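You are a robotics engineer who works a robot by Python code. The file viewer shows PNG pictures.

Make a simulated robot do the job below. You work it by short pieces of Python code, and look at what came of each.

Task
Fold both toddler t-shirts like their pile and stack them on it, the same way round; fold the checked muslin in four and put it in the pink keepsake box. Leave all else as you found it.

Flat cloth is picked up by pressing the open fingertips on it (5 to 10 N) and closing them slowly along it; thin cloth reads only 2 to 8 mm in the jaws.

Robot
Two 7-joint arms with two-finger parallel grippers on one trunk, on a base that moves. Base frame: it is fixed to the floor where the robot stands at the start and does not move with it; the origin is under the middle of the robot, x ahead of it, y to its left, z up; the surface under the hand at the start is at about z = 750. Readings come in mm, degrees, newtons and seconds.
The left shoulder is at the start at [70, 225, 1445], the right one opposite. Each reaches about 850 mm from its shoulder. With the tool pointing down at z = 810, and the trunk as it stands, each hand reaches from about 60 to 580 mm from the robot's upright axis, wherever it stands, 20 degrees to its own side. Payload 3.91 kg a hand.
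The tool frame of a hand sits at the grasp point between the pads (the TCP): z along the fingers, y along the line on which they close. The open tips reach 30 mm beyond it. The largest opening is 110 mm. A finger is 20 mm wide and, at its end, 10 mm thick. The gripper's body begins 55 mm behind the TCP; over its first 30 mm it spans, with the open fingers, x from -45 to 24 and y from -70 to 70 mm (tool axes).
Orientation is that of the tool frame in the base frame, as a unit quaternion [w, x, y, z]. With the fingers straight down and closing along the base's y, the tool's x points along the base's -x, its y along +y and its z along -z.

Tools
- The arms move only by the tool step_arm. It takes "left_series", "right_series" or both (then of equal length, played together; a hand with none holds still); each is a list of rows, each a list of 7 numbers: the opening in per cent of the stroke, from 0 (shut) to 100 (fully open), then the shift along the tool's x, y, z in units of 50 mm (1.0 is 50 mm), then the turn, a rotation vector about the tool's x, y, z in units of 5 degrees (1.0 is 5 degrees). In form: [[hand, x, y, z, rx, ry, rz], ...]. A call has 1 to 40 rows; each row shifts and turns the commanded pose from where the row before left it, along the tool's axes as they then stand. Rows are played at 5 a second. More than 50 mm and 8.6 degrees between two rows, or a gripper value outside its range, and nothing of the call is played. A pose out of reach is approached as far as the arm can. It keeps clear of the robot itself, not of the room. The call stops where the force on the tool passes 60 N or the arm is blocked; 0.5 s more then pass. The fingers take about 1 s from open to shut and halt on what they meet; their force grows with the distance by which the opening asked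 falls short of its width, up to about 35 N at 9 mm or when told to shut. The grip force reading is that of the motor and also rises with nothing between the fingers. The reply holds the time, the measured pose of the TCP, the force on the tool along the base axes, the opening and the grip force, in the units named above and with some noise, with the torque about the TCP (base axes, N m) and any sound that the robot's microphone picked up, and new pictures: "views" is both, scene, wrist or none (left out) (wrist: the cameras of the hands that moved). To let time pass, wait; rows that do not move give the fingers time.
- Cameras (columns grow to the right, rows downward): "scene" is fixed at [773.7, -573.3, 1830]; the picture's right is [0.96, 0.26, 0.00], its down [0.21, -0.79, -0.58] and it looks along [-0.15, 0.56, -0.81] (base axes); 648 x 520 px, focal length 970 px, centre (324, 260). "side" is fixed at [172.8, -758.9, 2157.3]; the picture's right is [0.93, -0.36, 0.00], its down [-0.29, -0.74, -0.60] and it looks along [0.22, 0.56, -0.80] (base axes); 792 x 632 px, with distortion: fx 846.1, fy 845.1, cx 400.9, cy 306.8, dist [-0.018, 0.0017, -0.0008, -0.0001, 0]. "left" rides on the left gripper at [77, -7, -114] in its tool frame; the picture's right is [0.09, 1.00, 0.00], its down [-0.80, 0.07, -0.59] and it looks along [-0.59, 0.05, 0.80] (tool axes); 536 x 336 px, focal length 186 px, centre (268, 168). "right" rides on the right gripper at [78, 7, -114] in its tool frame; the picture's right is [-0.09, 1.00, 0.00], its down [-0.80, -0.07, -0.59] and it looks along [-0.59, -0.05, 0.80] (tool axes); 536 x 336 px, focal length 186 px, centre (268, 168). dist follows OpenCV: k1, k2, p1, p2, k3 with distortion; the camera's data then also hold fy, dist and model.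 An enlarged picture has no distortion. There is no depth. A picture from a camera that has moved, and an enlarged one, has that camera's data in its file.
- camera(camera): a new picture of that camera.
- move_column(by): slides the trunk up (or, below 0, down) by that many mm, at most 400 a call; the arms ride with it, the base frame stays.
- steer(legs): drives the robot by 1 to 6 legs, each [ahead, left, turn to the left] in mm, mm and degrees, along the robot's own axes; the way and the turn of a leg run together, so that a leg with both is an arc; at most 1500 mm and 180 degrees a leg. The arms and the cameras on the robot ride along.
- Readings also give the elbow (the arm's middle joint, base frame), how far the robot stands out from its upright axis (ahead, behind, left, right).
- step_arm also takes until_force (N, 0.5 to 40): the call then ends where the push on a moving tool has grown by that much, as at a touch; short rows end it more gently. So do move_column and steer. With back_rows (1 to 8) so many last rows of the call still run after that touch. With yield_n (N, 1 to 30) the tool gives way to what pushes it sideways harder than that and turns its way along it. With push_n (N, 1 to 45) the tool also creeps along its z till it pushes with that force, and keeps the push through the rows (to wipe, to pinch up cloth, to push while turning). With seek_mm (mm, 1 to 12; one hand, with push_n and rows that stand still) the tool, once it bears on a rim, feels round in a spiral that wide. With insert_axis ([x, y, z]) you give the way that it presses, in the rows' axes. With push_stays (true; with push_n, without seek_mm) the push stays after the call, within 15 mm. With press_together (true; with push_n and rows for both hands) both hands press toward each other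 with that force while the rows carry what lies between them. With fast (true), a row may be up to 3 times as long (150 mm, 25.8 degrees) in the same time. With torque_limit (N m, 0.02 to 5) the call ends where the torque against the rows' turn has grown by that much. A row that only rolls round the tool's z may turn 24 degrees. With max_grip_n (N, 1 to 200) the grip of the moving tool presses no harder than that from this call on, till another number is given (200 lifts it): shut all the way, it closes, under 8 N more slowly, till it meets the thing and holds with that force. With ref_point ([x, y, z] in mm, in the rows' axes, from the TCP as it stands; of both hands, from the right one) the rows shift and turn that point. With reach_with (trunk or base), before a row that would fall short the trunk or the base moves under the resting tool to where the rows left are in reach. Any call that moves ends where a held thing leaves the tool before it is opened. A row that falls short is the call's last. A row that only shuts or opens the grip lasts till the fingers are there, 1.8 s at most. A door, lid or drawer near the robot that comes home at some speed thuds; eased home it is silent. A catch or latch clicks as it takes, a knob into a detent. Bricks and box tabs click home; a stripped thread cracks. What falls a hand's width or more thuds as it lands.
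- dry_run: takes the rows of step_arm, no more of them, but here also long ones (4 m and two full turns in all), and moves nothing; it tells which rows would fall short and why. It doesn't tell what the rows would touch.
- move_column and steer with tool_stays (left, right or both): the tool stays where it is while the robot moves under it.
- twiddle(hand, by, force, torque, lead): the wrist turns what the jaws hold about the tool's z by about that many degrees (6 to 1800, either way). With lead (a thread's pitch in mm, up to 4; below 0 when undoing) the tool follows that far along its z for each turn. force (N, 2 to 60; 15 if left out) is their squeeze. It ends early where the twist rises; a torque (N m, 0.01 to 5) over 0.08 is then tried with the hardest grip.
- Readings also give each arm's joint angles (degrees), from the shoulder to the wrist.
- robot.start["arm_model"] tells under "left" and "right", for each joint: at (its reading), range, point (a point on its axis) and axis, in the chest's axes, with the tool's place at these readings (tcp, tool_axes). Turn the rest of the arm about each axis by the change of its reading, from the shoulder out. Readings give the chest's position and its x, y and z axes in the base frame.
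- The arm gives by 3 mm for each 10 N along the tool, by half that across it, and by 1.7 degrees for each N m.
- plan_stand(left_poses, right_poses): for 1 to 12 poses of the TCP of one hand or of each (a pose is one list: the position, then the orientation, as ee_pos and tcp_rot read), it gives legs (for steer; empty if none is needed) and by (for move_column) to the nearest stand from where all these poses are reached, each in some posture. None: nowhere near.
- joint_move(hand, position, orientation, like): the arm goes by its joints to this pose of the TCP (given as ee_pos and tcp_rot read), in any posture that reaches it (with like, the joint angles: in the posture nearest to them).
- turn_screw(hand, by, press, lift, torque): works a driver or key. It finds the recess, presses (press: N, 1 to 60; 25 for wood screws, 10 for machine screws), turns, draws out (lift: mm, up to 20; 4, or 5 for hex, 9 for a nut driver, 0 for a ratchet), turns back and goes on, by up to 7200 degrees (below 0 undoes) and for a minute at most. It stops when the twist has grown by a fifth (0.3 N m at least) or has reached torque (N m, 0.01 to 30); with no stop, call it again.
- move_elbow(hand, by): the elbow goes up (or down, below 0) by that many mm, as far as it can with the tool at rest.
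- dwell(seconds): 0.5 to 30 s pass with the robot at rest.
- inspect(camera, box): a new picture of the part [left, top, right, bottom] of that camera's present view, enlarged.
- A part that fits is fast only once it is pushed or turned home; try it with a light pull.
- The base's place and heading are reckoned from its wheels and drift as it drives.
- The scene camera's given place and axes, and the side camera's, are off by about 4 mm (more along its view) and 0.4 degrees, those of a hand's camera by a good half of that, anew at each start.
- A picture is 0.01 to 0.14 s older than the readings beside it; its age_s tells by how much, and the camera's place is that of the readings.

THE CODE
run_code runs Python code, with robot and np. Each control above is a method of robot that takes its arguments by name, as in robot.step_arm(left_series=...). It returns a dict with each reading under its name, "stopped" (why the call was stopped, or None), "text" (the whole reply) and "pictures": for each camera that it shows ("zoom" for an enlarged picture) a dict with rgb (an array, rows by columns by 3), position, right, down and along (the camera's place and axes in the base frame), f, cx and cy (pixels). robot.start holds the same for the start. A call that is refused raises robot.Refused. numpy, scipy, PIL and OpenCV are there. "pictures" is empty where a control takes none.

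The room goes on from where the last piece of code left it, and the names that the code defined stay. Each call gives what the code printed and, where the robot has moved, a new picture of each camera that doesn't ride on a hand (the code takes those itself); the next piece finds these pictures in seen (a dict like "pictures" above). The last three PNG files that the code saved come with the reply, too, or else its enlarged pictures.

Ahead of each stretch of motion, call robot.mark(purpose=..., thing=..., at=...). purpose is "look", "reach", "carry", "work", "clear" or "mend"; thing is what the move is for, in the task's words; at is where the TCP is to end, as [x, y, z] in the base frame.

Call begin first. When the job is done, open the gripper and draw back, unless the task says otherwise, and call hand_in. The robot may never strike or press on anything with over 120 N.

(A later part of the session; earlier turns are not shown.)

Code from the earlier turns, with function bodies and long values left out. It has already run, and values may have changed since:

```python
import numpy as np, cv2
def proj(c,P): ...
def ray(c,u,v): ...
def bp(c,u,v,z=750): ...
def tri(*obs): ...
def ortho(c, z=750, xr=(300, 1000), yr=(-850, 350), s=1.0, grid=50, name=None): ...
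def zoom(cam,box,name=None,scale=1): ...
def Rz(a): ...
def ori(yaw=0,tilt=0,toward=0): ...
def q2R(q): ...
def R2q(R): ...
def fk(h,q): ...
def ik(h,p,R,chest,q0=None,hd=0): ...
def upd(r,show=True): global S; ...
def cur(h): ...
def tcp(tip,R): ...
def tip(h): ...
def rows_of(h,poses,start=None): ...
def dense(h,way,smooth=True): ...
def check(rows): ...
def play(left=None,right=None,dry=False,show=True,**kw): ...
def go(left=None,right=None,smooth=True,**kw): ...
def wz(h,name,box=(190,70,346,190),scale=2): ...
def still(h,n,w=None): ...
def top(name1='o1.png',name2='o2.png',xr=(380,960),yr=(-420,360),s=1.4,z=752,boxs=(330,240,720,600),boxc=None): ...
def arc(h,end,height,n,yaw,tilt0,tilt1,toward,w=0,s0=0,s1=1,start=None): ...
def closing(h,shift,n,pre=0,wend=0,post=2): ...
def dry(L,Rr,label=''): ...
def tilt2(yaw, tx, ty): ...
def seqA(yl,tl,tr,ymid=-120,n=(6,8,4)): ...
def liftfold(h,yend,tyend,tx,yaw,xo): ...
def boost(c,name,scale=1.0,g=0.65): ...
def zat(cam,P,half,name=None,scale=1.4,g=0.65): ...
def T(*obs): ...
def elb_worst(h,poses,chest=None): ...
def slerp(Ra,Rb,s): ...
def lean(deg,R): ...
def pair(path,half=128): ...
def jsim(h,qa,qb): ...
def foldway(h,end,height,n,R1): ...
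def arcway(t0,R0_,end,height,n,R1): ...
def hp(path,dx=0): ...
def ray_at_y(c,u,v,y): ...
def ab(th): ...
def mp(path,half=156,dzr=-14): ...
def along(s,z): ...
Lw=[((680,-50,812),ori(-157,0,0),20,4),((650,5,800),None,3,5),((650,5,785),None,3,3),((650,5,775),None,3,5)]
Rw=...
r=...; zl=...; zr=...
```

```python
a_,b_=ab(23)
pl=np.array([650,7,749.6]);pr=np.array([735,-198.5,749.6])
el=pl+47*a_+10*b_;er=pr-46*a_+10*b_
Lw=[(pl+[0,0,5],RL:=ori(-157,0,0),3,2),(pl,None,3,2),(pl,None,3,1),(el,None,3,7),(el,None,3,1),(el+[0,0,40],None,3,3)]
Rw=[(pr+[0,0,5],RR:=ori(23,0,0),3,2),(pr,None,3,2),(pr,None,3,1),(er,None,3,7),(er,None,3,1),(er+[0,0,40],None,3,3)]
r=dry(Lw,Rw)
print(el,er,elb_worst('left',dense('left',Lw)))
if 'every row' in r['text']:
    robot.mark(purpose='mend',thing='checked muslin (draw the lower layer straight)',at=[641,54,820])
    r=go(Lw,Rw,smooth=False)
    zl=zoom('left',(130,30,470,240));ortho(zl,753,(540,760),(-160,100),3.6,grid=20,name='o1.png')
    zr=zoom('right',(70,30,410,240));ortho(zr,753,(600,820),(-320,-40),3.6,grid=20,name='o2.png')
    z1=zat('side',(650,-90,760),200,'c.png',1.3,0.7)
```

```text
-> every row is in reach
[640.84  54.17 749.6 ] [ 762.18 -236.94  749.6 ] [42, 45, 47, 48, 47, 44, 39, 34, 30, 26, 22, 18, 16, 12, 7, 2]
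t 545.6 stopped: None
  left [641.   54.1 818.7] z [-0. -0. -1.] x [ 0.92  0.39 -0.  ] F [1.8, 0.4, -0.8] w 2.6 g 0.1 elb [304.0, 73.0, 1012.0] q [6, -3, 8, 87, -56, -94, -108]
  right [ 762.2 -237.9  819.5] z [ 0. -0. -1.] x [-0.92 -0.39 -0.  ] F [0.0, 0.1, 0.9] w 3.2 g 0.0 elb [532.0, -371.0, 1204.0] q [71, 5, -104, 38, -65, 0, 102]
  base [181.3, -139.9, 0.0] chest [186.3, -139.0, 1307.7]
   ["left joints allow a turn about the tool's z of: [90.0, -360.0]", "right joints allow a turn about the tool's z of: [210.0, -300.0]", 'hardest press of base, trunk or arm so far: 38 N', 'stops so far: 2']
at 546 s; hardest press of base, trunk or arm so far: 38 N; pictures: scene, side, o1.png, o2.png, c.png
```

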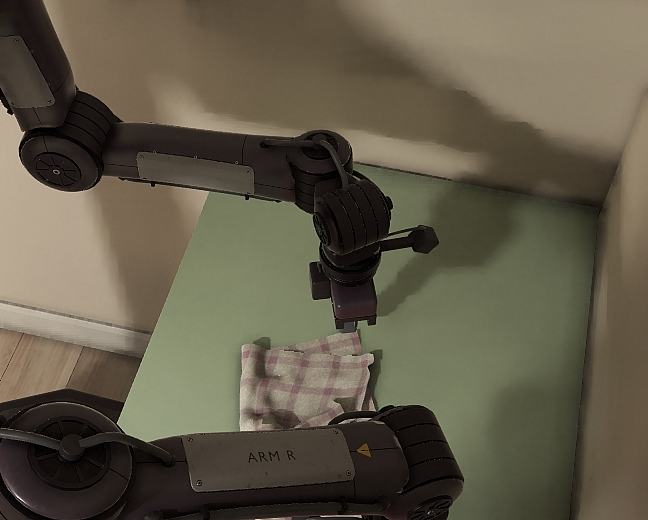

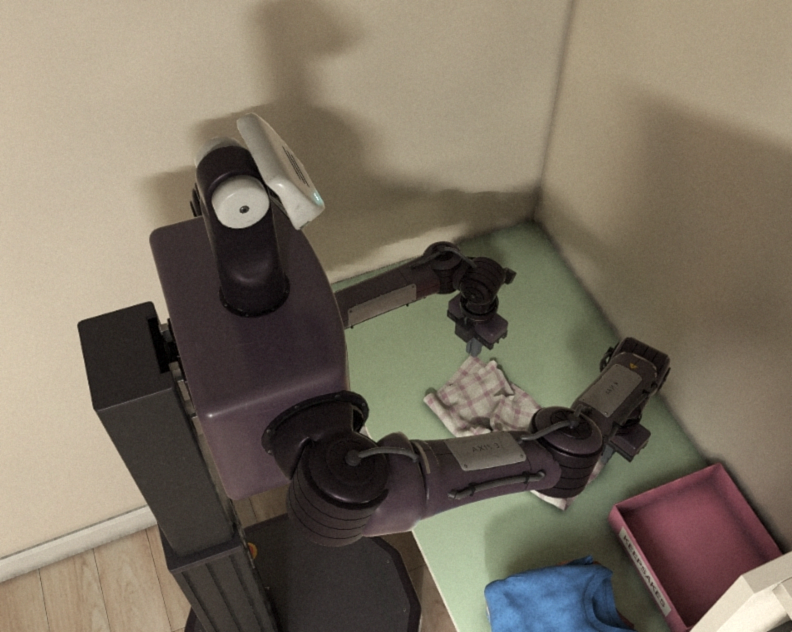

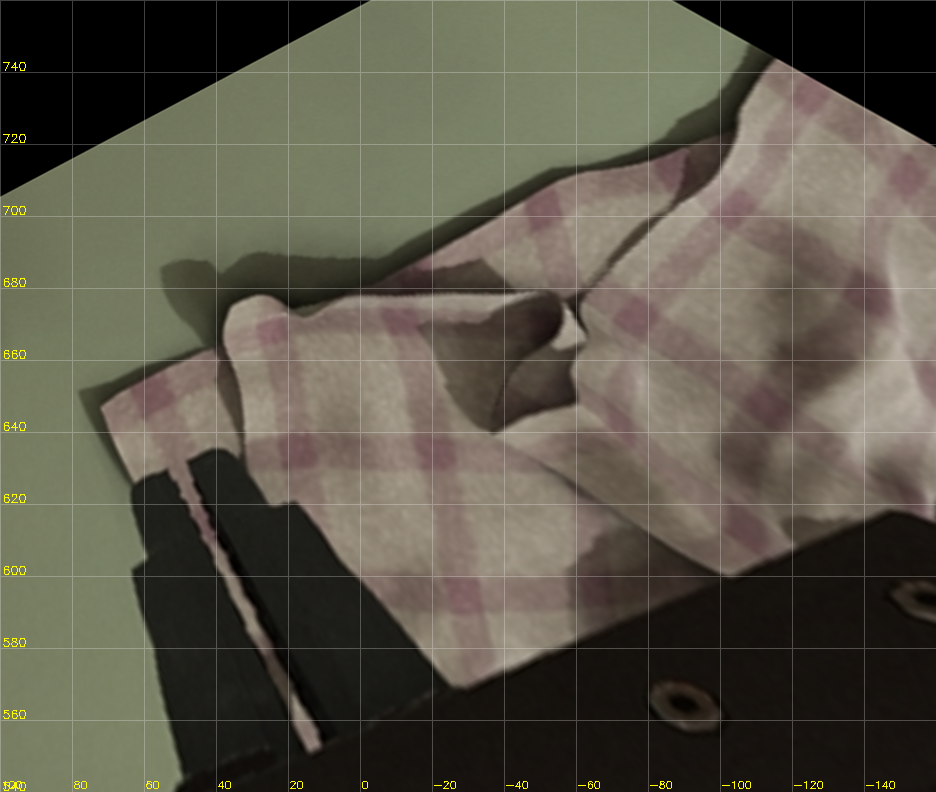

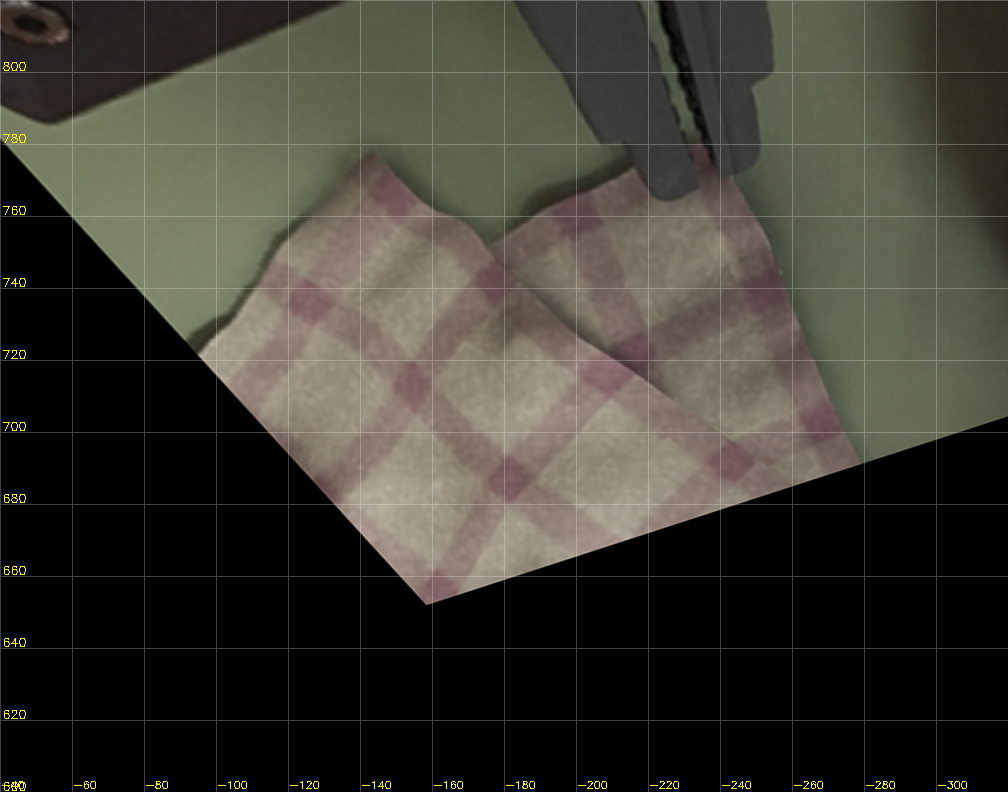

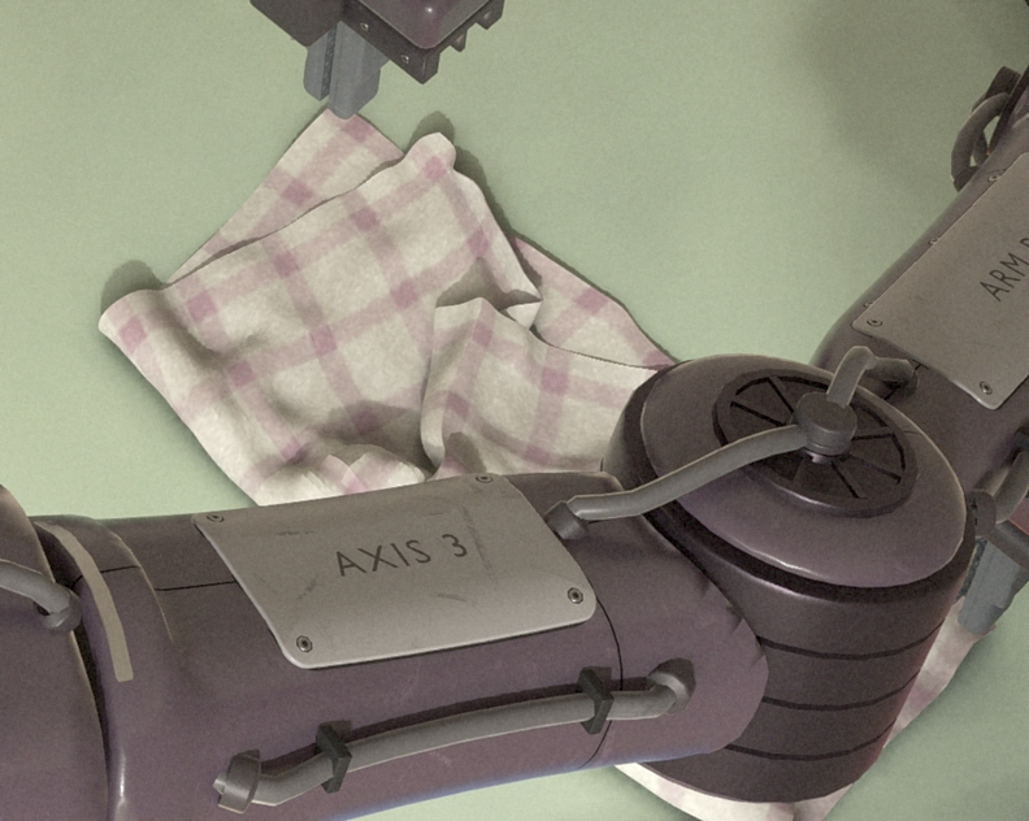

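```python
Lw=[((655,32,803),ori(-167,0,0),3,2),((664,17,808),ori(-177,0,0),3,2)]
Rw=[((755,-180,806),ori(36,0,0),22,2),((743,-128,808),ori(49,0,0),37,2)]
r=dry(Lw,Rw)
if 'every row' in r['text']:
    robot.mark(purpose='mend',thing='checked muslin (reach for the top layer\'s corners)',at=[743,-128,805])
    r=go(Lw,Rw,show=False)
    r=upd(robot.move_column(by=-33))
    print(tip('left'),tip('right'))
    zl=zoom('left',(130,50,400,220));ortho(zl,754,(600,730),(-70,80),5.5,grid=10,name='o1.png')
    zr=zoom('right',(130,50,400,220));ortho(zr,752,(670,800),(-210,-60),5.5,grid=10,name='o2.png')
```

```text
-> every row is in reach
t 548.6 stopped: None
  left [663.6  16.6 806. ] z [ 0.  0. -1.] x [1.   0.05 0.  ] F [1.4, 1.6, 0.0] w 2.6 g 0.0 elb [335.0, 57.0, 988.0] q [12, -6, 6, 82, -63, -98, -119]
  right [ 741.8 -127.3  805.5] z [-0.  0. -1.] x [-0.66 -0.76 -0.  ] F [1.6, -0.5, 1.5] w 36.8 g 0.1 elb [526.0, -287.0, 1185.0] q [74, -12, -114, 31, -66, 8, 88]
  base [181.3, -139.9, 0.0] chest [185.9, -138.5, 1274.9]
[663.72  16.66 776.  ] [ 741.78 -127.25  775.5 ]
at 549 s; hardest press of base, trunk or arm so far: 38 N; pictures: scene, side, o1.png, o2.png
```

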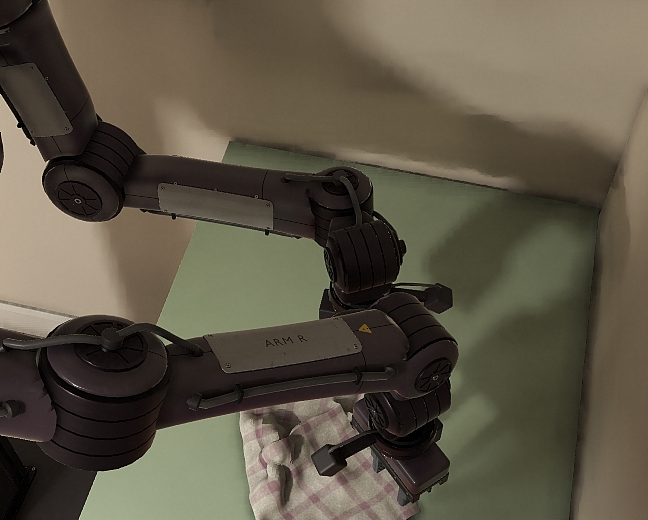

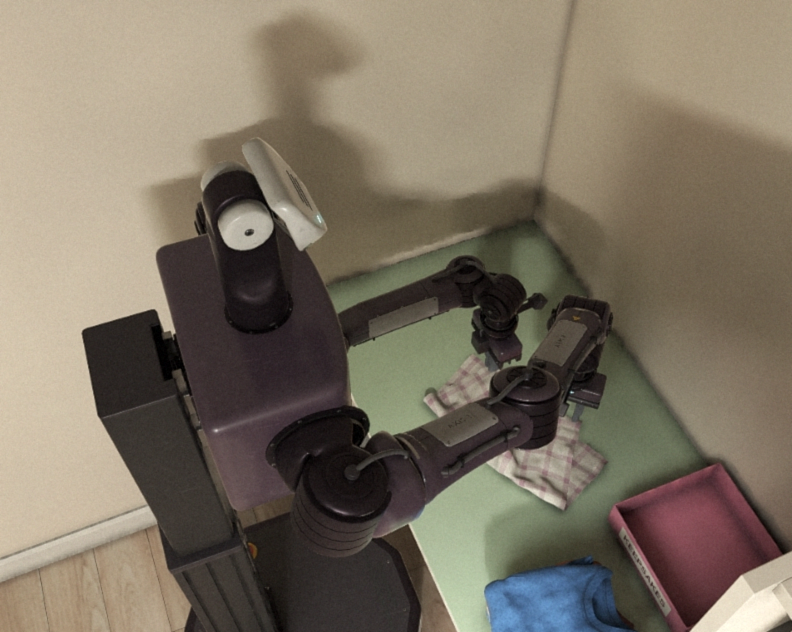

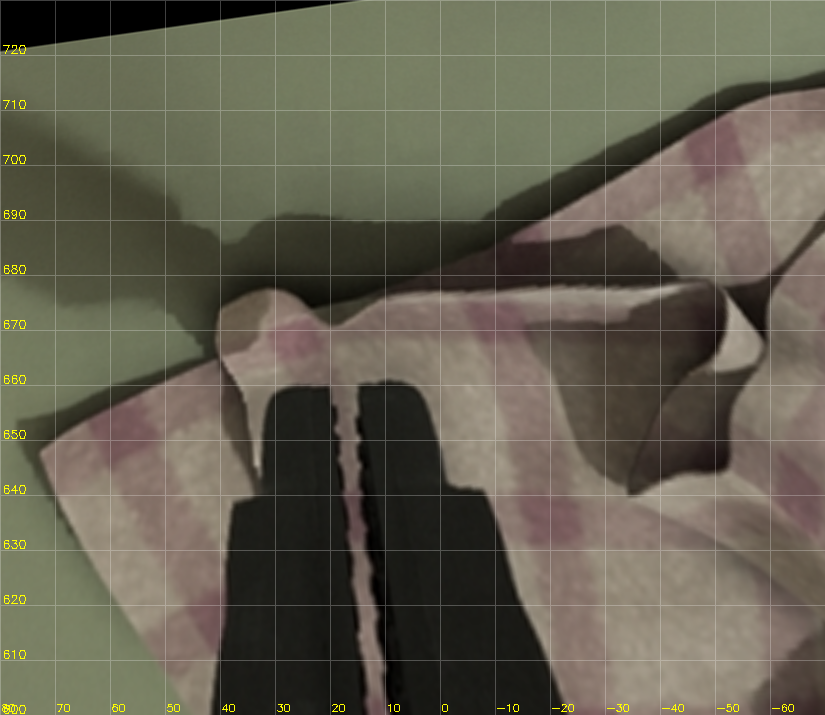

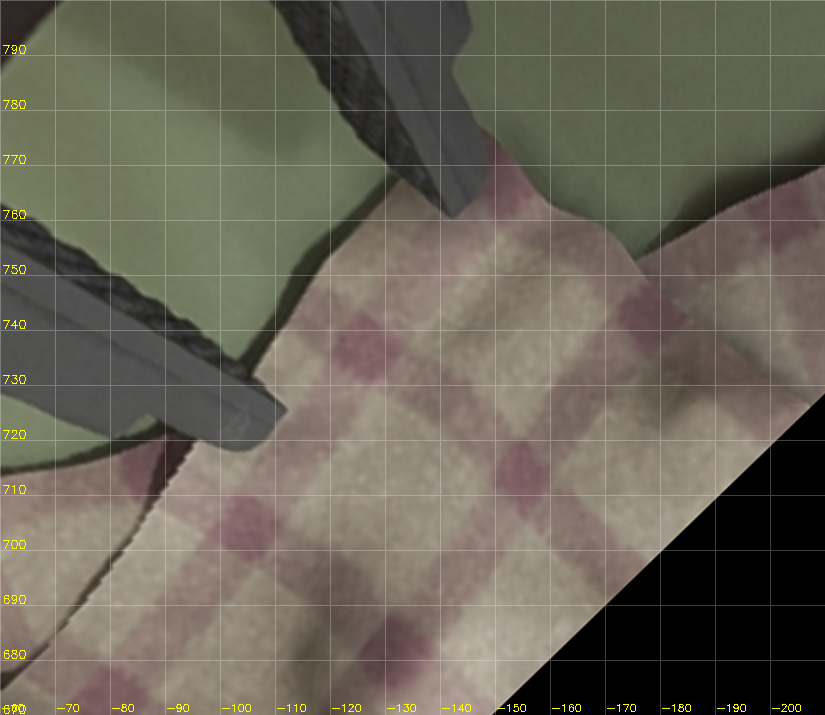

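```python
RR=ori(51,0.3,141);RL=ori(-177,0,0)
Lw=[((665,17,756),RL,3,2),((665,17,750.0),RL,3,2)]
Rw=[((744,-128,758),RR,37,2),((744,-128,753.5),RR,37,2)]
r=dry(Lw,Rw)
if 'every row' in r['text']:
    robot.mark(purpose='mend',thing='checked muslin (take the top layer\'s corners)',at=[744,-128,781])
    r=go(Lw,Rw,smooth=False)
    print(tip('right'),cur('right')[1][:,2].round(4))
    r=play(None,closing('right',(0,0,0),13,pre=3,post=3),push_n=9)
    print(tip('left'),tip('right'))
    z3=wz('right','a.png',(150,60,390,210),1.8)
```

```text
-> every row is in reach
t 550.3 stopped: None
  left [665.8  17.2 781.4] z [ 0.  0. -1.] x [1.   0.05 0.  ] F [-1.1, 1.8, 5.6] w 2.6 g 0.1 elb [339.0, 82.0, 988.0] q [13, -1, 0, 78, -60, -91, -116]
  right [ 745.2 -129.8  783.4] z [-0.  0. -1.] x [-0.63 -0.78  0.  ] F [0.7, -0.2, 1.0] w 36.8 g 0.0 elb [510.0, -257.0, 1169.0] q [70, -18, -124, 19, -62, 18, 86]
  base [181.3, -139.9, 0.0] chest [185.4, -138.6, 1275.0]
   ["left joints allow a turn about the tool's z of: [80.0, -290.0]", "right joints allow a turn about the tool's z of: [10.0, -280.0]", 'hardest press of base, trunk or arm so far: 38 N', 'stops so far: 2']
[ 745.07 -129.8   753.4 ] [-0.  0. -1.]
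t 556.9 stopped: None
  left [665.5  17.3 781.5] z [ 0. -0. -1.] x [1.   0.06 0.  ] F [1.0, 1.1, 4.1] w 2.6 g 0.1 elb [340.0, 82.0, 988.0] q [13, -1, 0, 78, -60, -91, -116]
  right [ 745.9 -128.6  781.2] z [-0.01  0.   -1.  ] x [-0.63 -0.78  0.  ] F [0.2, -0.1, 9.2] w 2.0 g 35.0 elb [507.0, -252.0, 1167.1] q [70, -19, -129, 18, -60, 22, 88]
  base [181.3, -139.9, 0.0] chest [184.7, -138.4, 1275.2]
   ["right joints allow a turn about the tool's z of: [0.0, -280.0]", 'hardest press of base, trunk or arm so far: 38 N', 'stops so far: 2']
[665.62  17.24 751.5 ] [ 745.71 -128.49  751.2 ]
at 557 s; hardest press of base, trunk or arm so far: 38 N; pictures: scene, side, a.png
```

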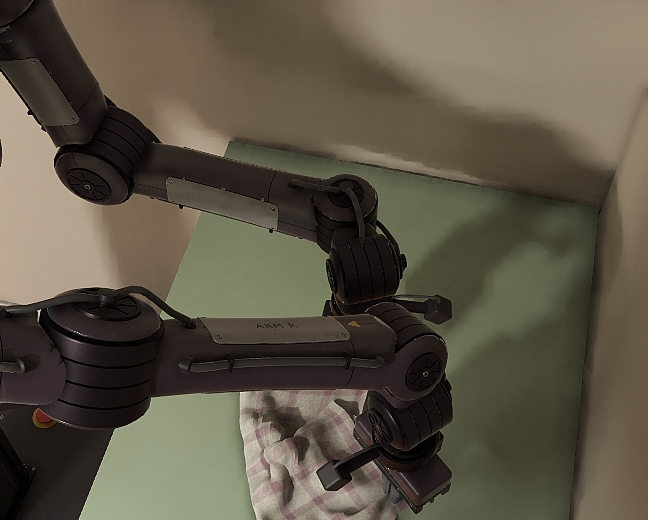

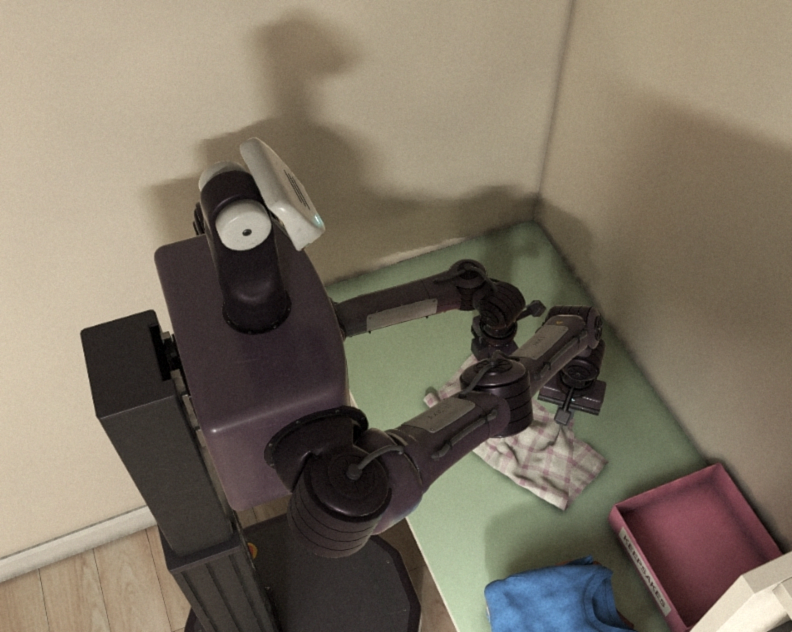

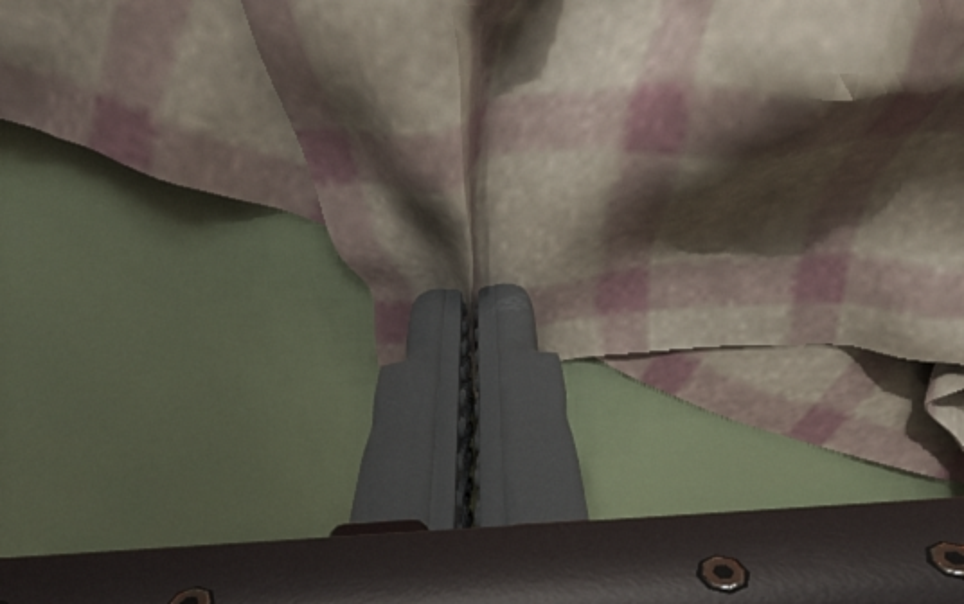

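```python
a_,b_=ab(23.4)
zl_=tip('left')[2]
jr=np.array([740.5,-191.7,0])
RL=ori(-157,0,0);RR=ori(23.4,0,0)
Lw=[((661,21,zl_),ori(-174,0,0),3,3),((632.3,45.9,zl_),RL,3,6),((632.3,45.9,zl_),RL,3,5)]
Rw=[((738,-140,795),ori(45,3,30),0,3),(jr+4*a_+[0,0,800],ori(25,3,25),0,6),(jr+[0,0,762],RR,0,3),(jr+[0,0,757],RR,0,2)]
r=dry(Lw,Rw)
if 'every row' in r['text']:
    robot.mark(purpose='mend',thing='checked muslin (draw the top layer straight)',at=[740,-192,785])
    r=go(Lw,Rw,smooth=False)
    print(tip('left'),tip('right'))
    zl=zoom('left',(130,30,470,240));ortho(zl,753,(540,760),(-160,100),3.6,grid=20,name='o1.png')
    zr=zoom('right',(100,0,440,210));ortho(zr,753,(600,820),(-320,-40),3.6,grid=20,name='o2.png')
    z1=zat('side',(650,-90,760),200,'c.png',1.3,0.7)
```

```text
-> every row is in reach
t 560.8 stopped: None
  left [632.8  45.  781.4] z [-0. -0. -1.] x [ 0.92  0.39 -0.  ] F [2.6, -0.4, 3.9] w 2.6 g 0.2 elb [298.0, 74.0, 979.0] q [5, -3, 6, 87, -56, -94, -107]
  right [ 739.6 -191.2  783.6] z [ 0.  0. -1.] x [-0.92 -0.4  -0.  ] F [-0.4, -1.6, 2.3] w 1.7 g 35.3 elb [534.0, -351.0, 1177.0] q [72, 1, -110, 42, -63, 2, 111]
  base [181.3, -139.9, 0.0] chest [185.7, -139.0, 1275.7]
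   ["left joints allow a turn about the tool's z of: [90.0, -360.0]", "right joints allow a turn about the tool's z of: [180.0, -310.0]", 'hardest press of base, trunk or arm so far: 38 N', 'stops so far: 2']
[632.69  44.92 751.4 ] [ 739.65 -191.13  753.6 ]
at 561 s; hardest press of base, trunk or arm so far: 38 N; pictures: scene, side, o1.png, o2.png, c.png
```

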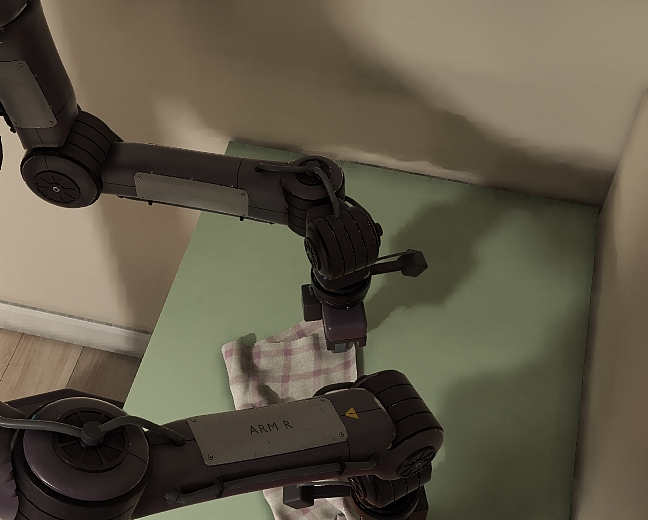

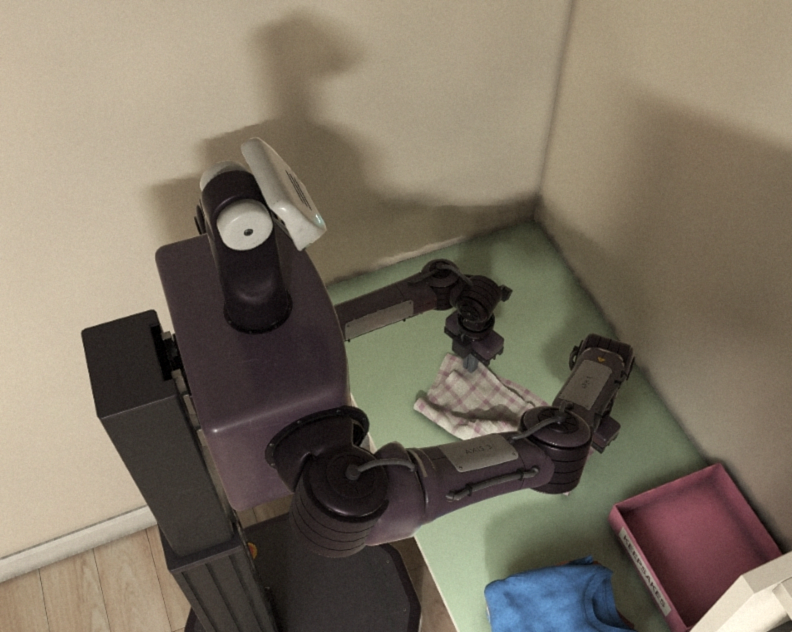

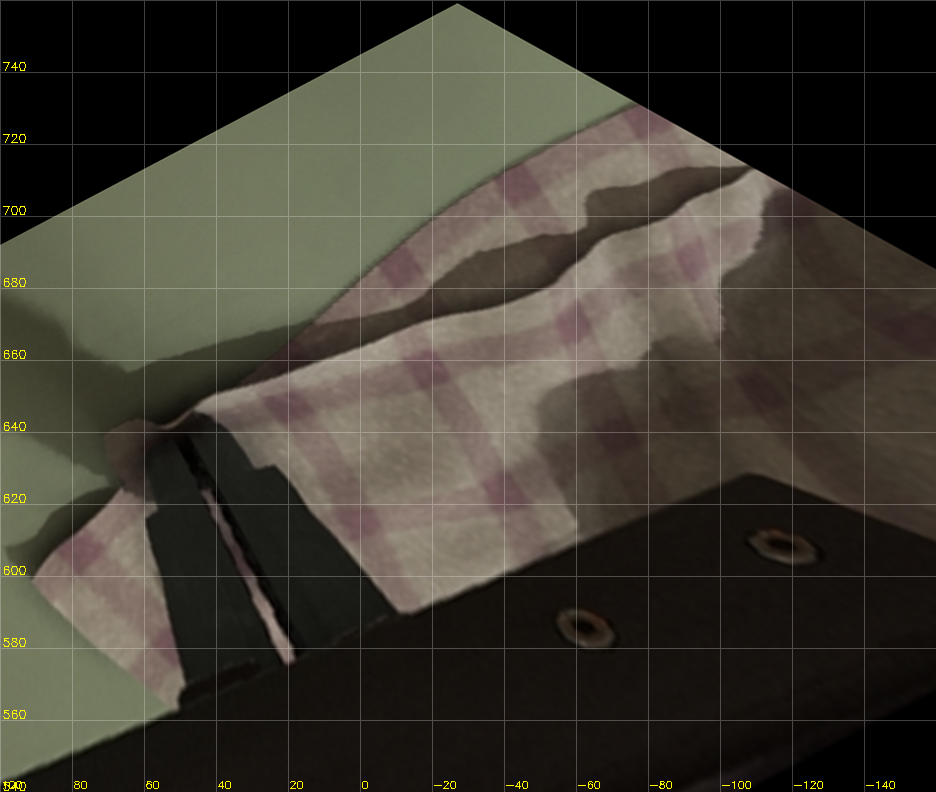

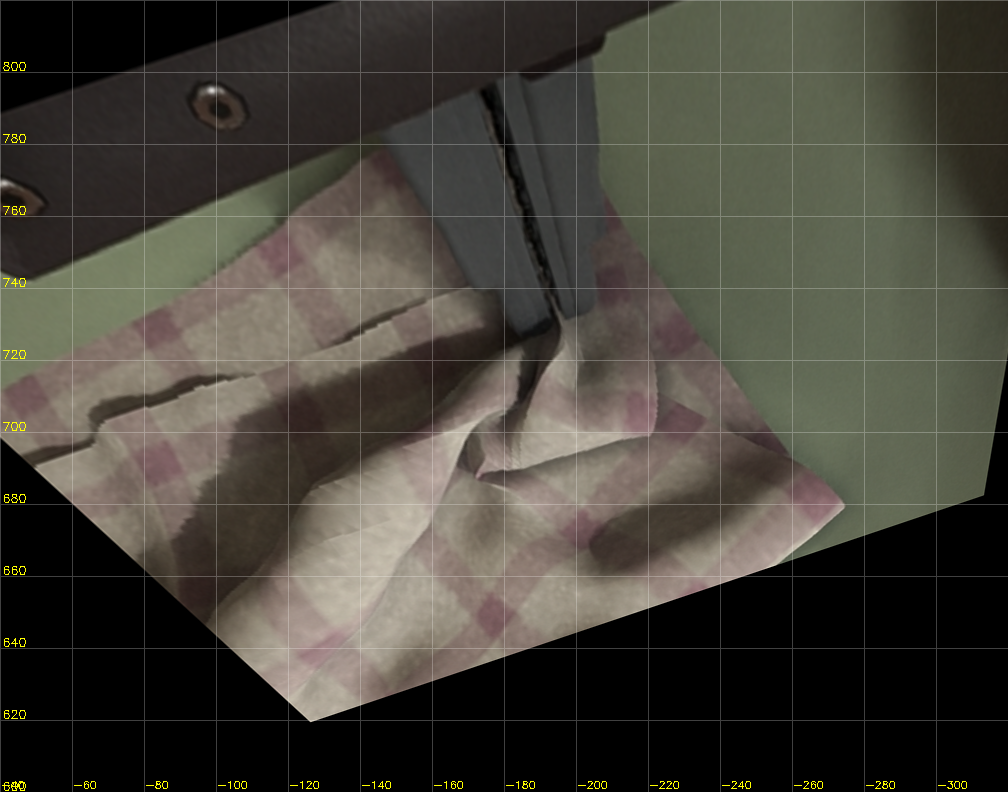

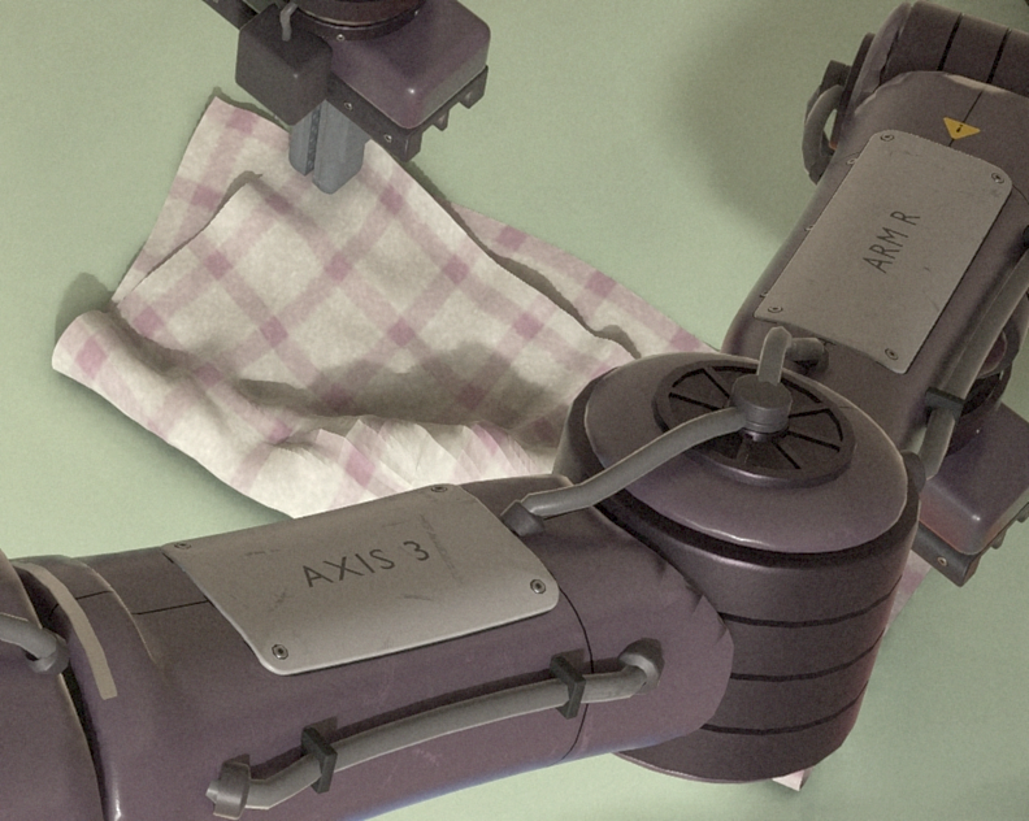

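```python
print(tip('left'), tip('right'))
a_,b_=ab(23.4)
RL=ori(-157,0,0);RR=ori(28,4,28)
Lw=[((632.7,45,758),RL,3,1),((641.3,30.2,759),RL,37,3),((641.3,30.2,754.8),RL,37,1)]
Rw=[((738,-184,765),None,0,1),((735,-165,778),RR,0,4)]
r=dry(Lw,Rw)
if 'every row' in r['text']:
    robot.mark(purpose='mend',thing='checked muslin (pinch the top layer\'s left corner)',at=[641,30,781])
    r=go(Lw,Rw,smooth=False,show=False)
    print(tip('left'),cur('left')[1][:,2].round(4))
    z0=wz('left','b.png',(150,60,390,210),1.8)
    r=play(closing('left',(0,0,0),13,pre=3,post=3),None,push_n=9)
    print(tip('left'),tip('right'))
    z3=wz('left','a.png',(150,60,390,210),1.8)
    z1=zat('side',(650,-60,760),200,'c.png',1.3,0.7)
```

```text
[632.69  44.92 751.4 ] [ 739.65 -191.13  753.6 ]
 -> every row is in reach
[640.58  30.72 753.3 ] [-0.  0. -1.]
t 567.0 stopped: None
  left [641.5  31.  781.3] z [ 0.  0. -1.] x [0.92 0.39 0.  ] F [-0.7, 1.7, 11.8] w 2.0 g 35.3 elb [306.0, 78.0, 981.0] q [7, -2, 3, 85, -55, -92, -105]
  right [ 732.5 -166.4  808.9] z [ 0.06  0.03 -1.  ] x [-0.88 -0.47 -0.07] F [1.0, -1.4, -0.2] w 1.7 g 35.4 elb [539.0, -369.0, 1191.0] q [75, 4, -108, 53, -62, -3, 113]
  base [181.3, -139.9, 0.0] chest [184.8, -139.1, 1275.8]
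   ["left joints allow a turn about the tool's z of: [90.0, -360.0]", 'hardest press of base, trunk or arm so far: 38 N', 'stops so far: 2']
[641.62  31.02 751.3 ] [ 734.31 -165.46  778.97]
at 567 s; hardest press of base, trunk or arm so far: 38 N; pictures: scene, side, b.png, a.png, c.png
```

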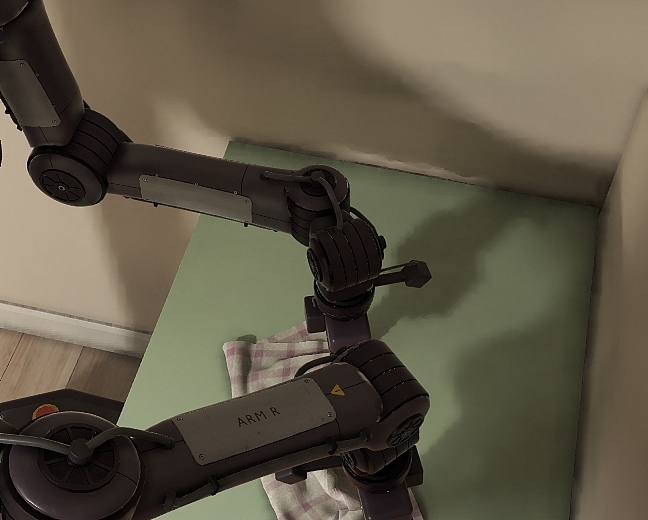

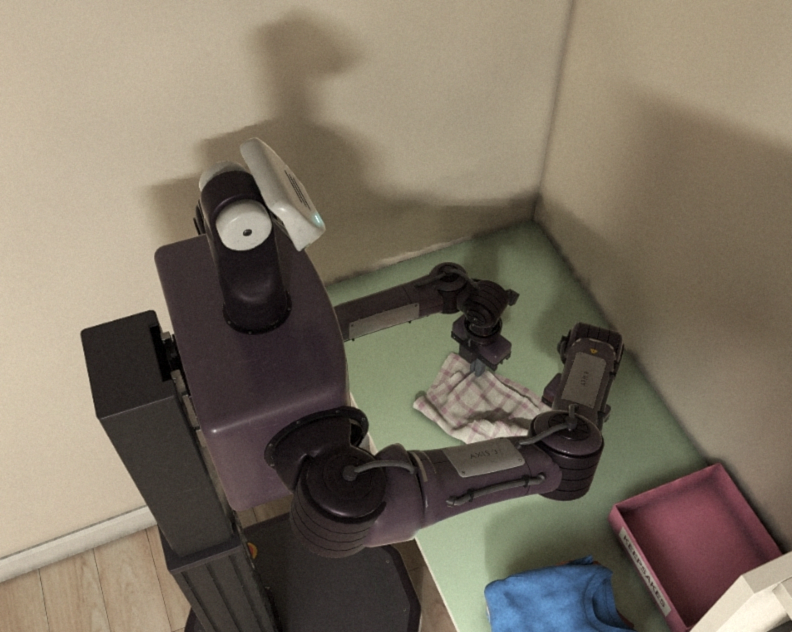

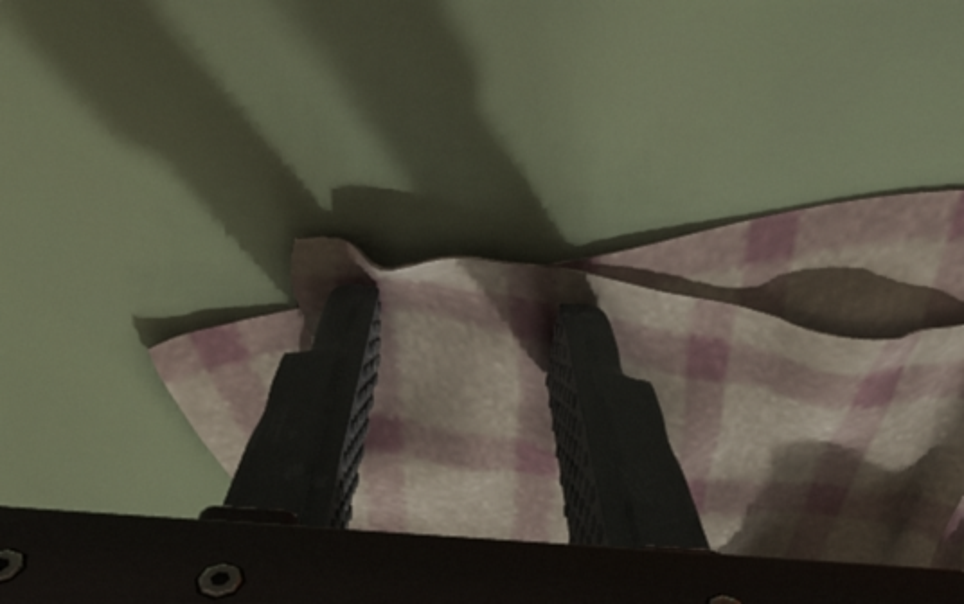

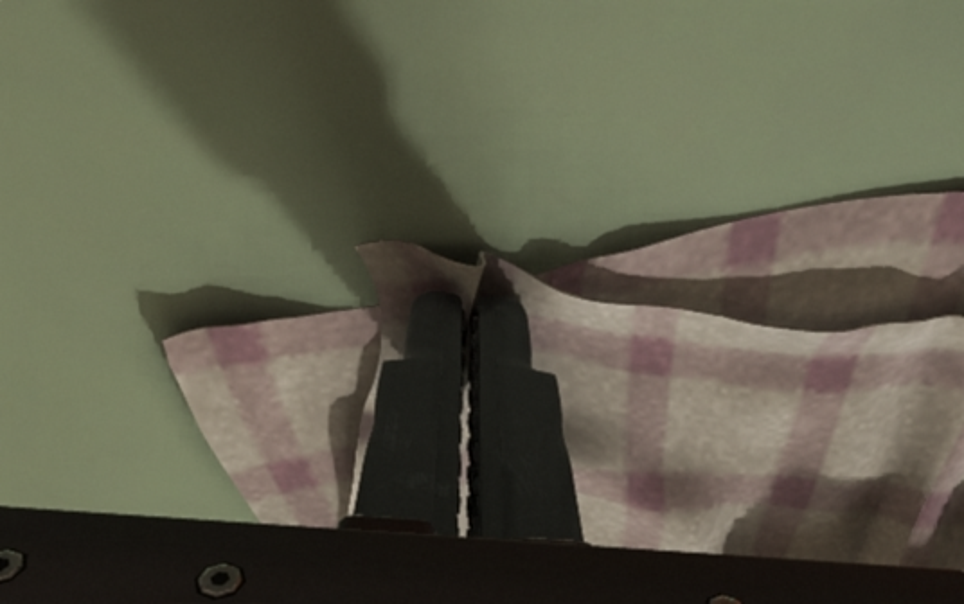

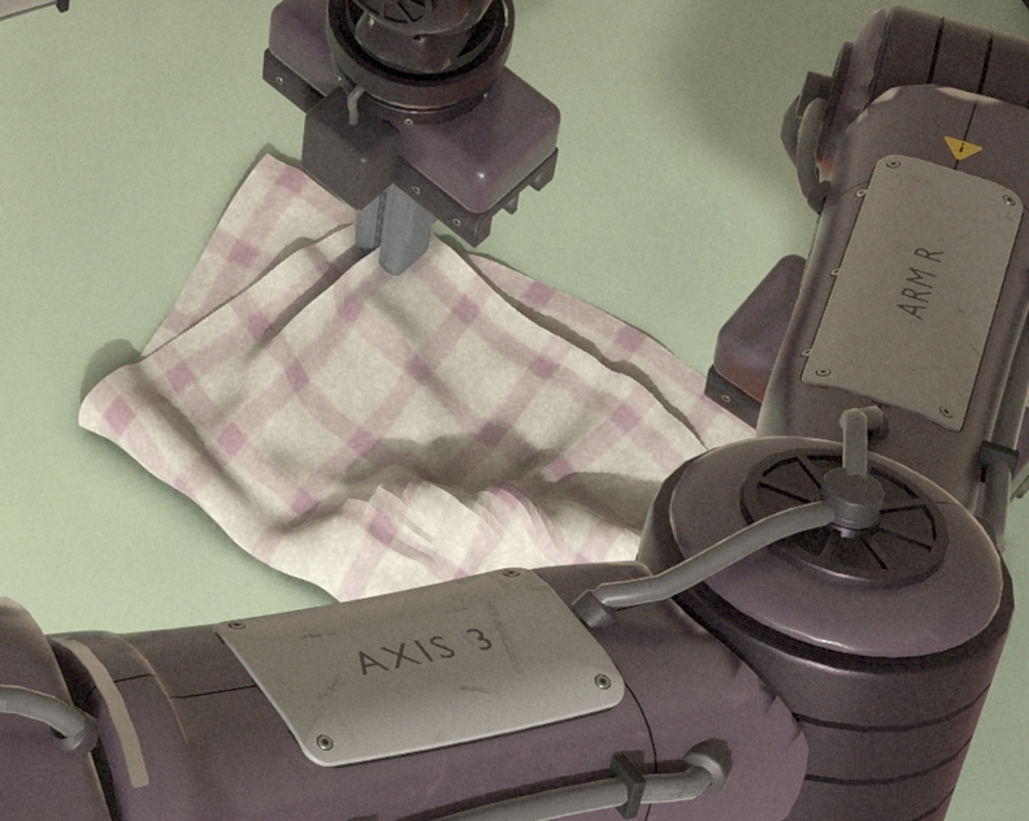

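```python
a_,b_=ab(37)
JL=np.array([617,23.7,0]);JR=np.array([756,-148.7,0]);up=np.array([0,0,1.])
Lw=[((630,25,785),ori(-152,5,30),0,3),(JL-45*b_+858*up,ori(-143,18,37),0,6)]
Rw=[((732,-164,795),ori(31,8,30),0,3),(JR-45*b_+855*up,ori(37,18,37),0,6)]
r=dry(Lw,Rw)
print(elb_worst('left',dense('left',Lw)),elb_worst('right',dense('right',Rw)))
if 'every row' in r['text']:
    robot.mark(purpose='mend',thing='checked muslin (lift the top layer smooth)',at=[574,-9,886])
    r=go(Lw,Rw)
    print(tip('left'),tip('right'))
    zl=zoom('left',(100,0,470,232));ortho(zl,752,(540,840),(-220,120),2.8,grid=20,name='o1.png')
    z1=zat('side',(650,-90,780),230,'c.png',1.3,0.7)
    z2=zat('scene',(650,-60,780),200,'b.png',1.5,0.7)
```

```text
-> every row is in reach
[12, 7, 3, 0, -2, -3, -2, -1, 2] [168, 160, 152, 141, 130, 119, 109, 99, 90]
t 569.4 stopped: None
  left [573.1  -9.5 882.7] z [ 0.24  0.19 -0.95] x [0.76 0.57 0.31] F [2.2, 1.3, 0.1] w 1.7 g 34.7 elb [236.0, 112.0, 975.0] q [-6, 6, -17, 118, -50, -104, -78]
  right [ 712.7 -181.6  883.2] z [ 0.25  0.19 -0.95] x [-0.76 -0.57 -0.31] F [0.0, -1.0, 0.9] w 1.7 g 35.2 elb [527.0, -475.0, 1232.0] q [82, 25, -106, 88, -54, -14, 113]
  base [181.3, -139.9, 0.0] chest [185.4, -139.3, 1274.2]
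   ["left joints allow a turn about the tool's z of: [100.0, -60.0]", "right joints allow a turn about the tool's z of: [140.0, -310.0]", 'hardest press of base, trunk or arm so far: 38 N', 'stops so far: 2']
[580.39  -3.82 854.16] [ 720.07 -176.01  854.66]
at 569 s; hardest press of base, trunk or arm so far: 38 N; pictures: scene, side, o1.png, c.png, b.png
```

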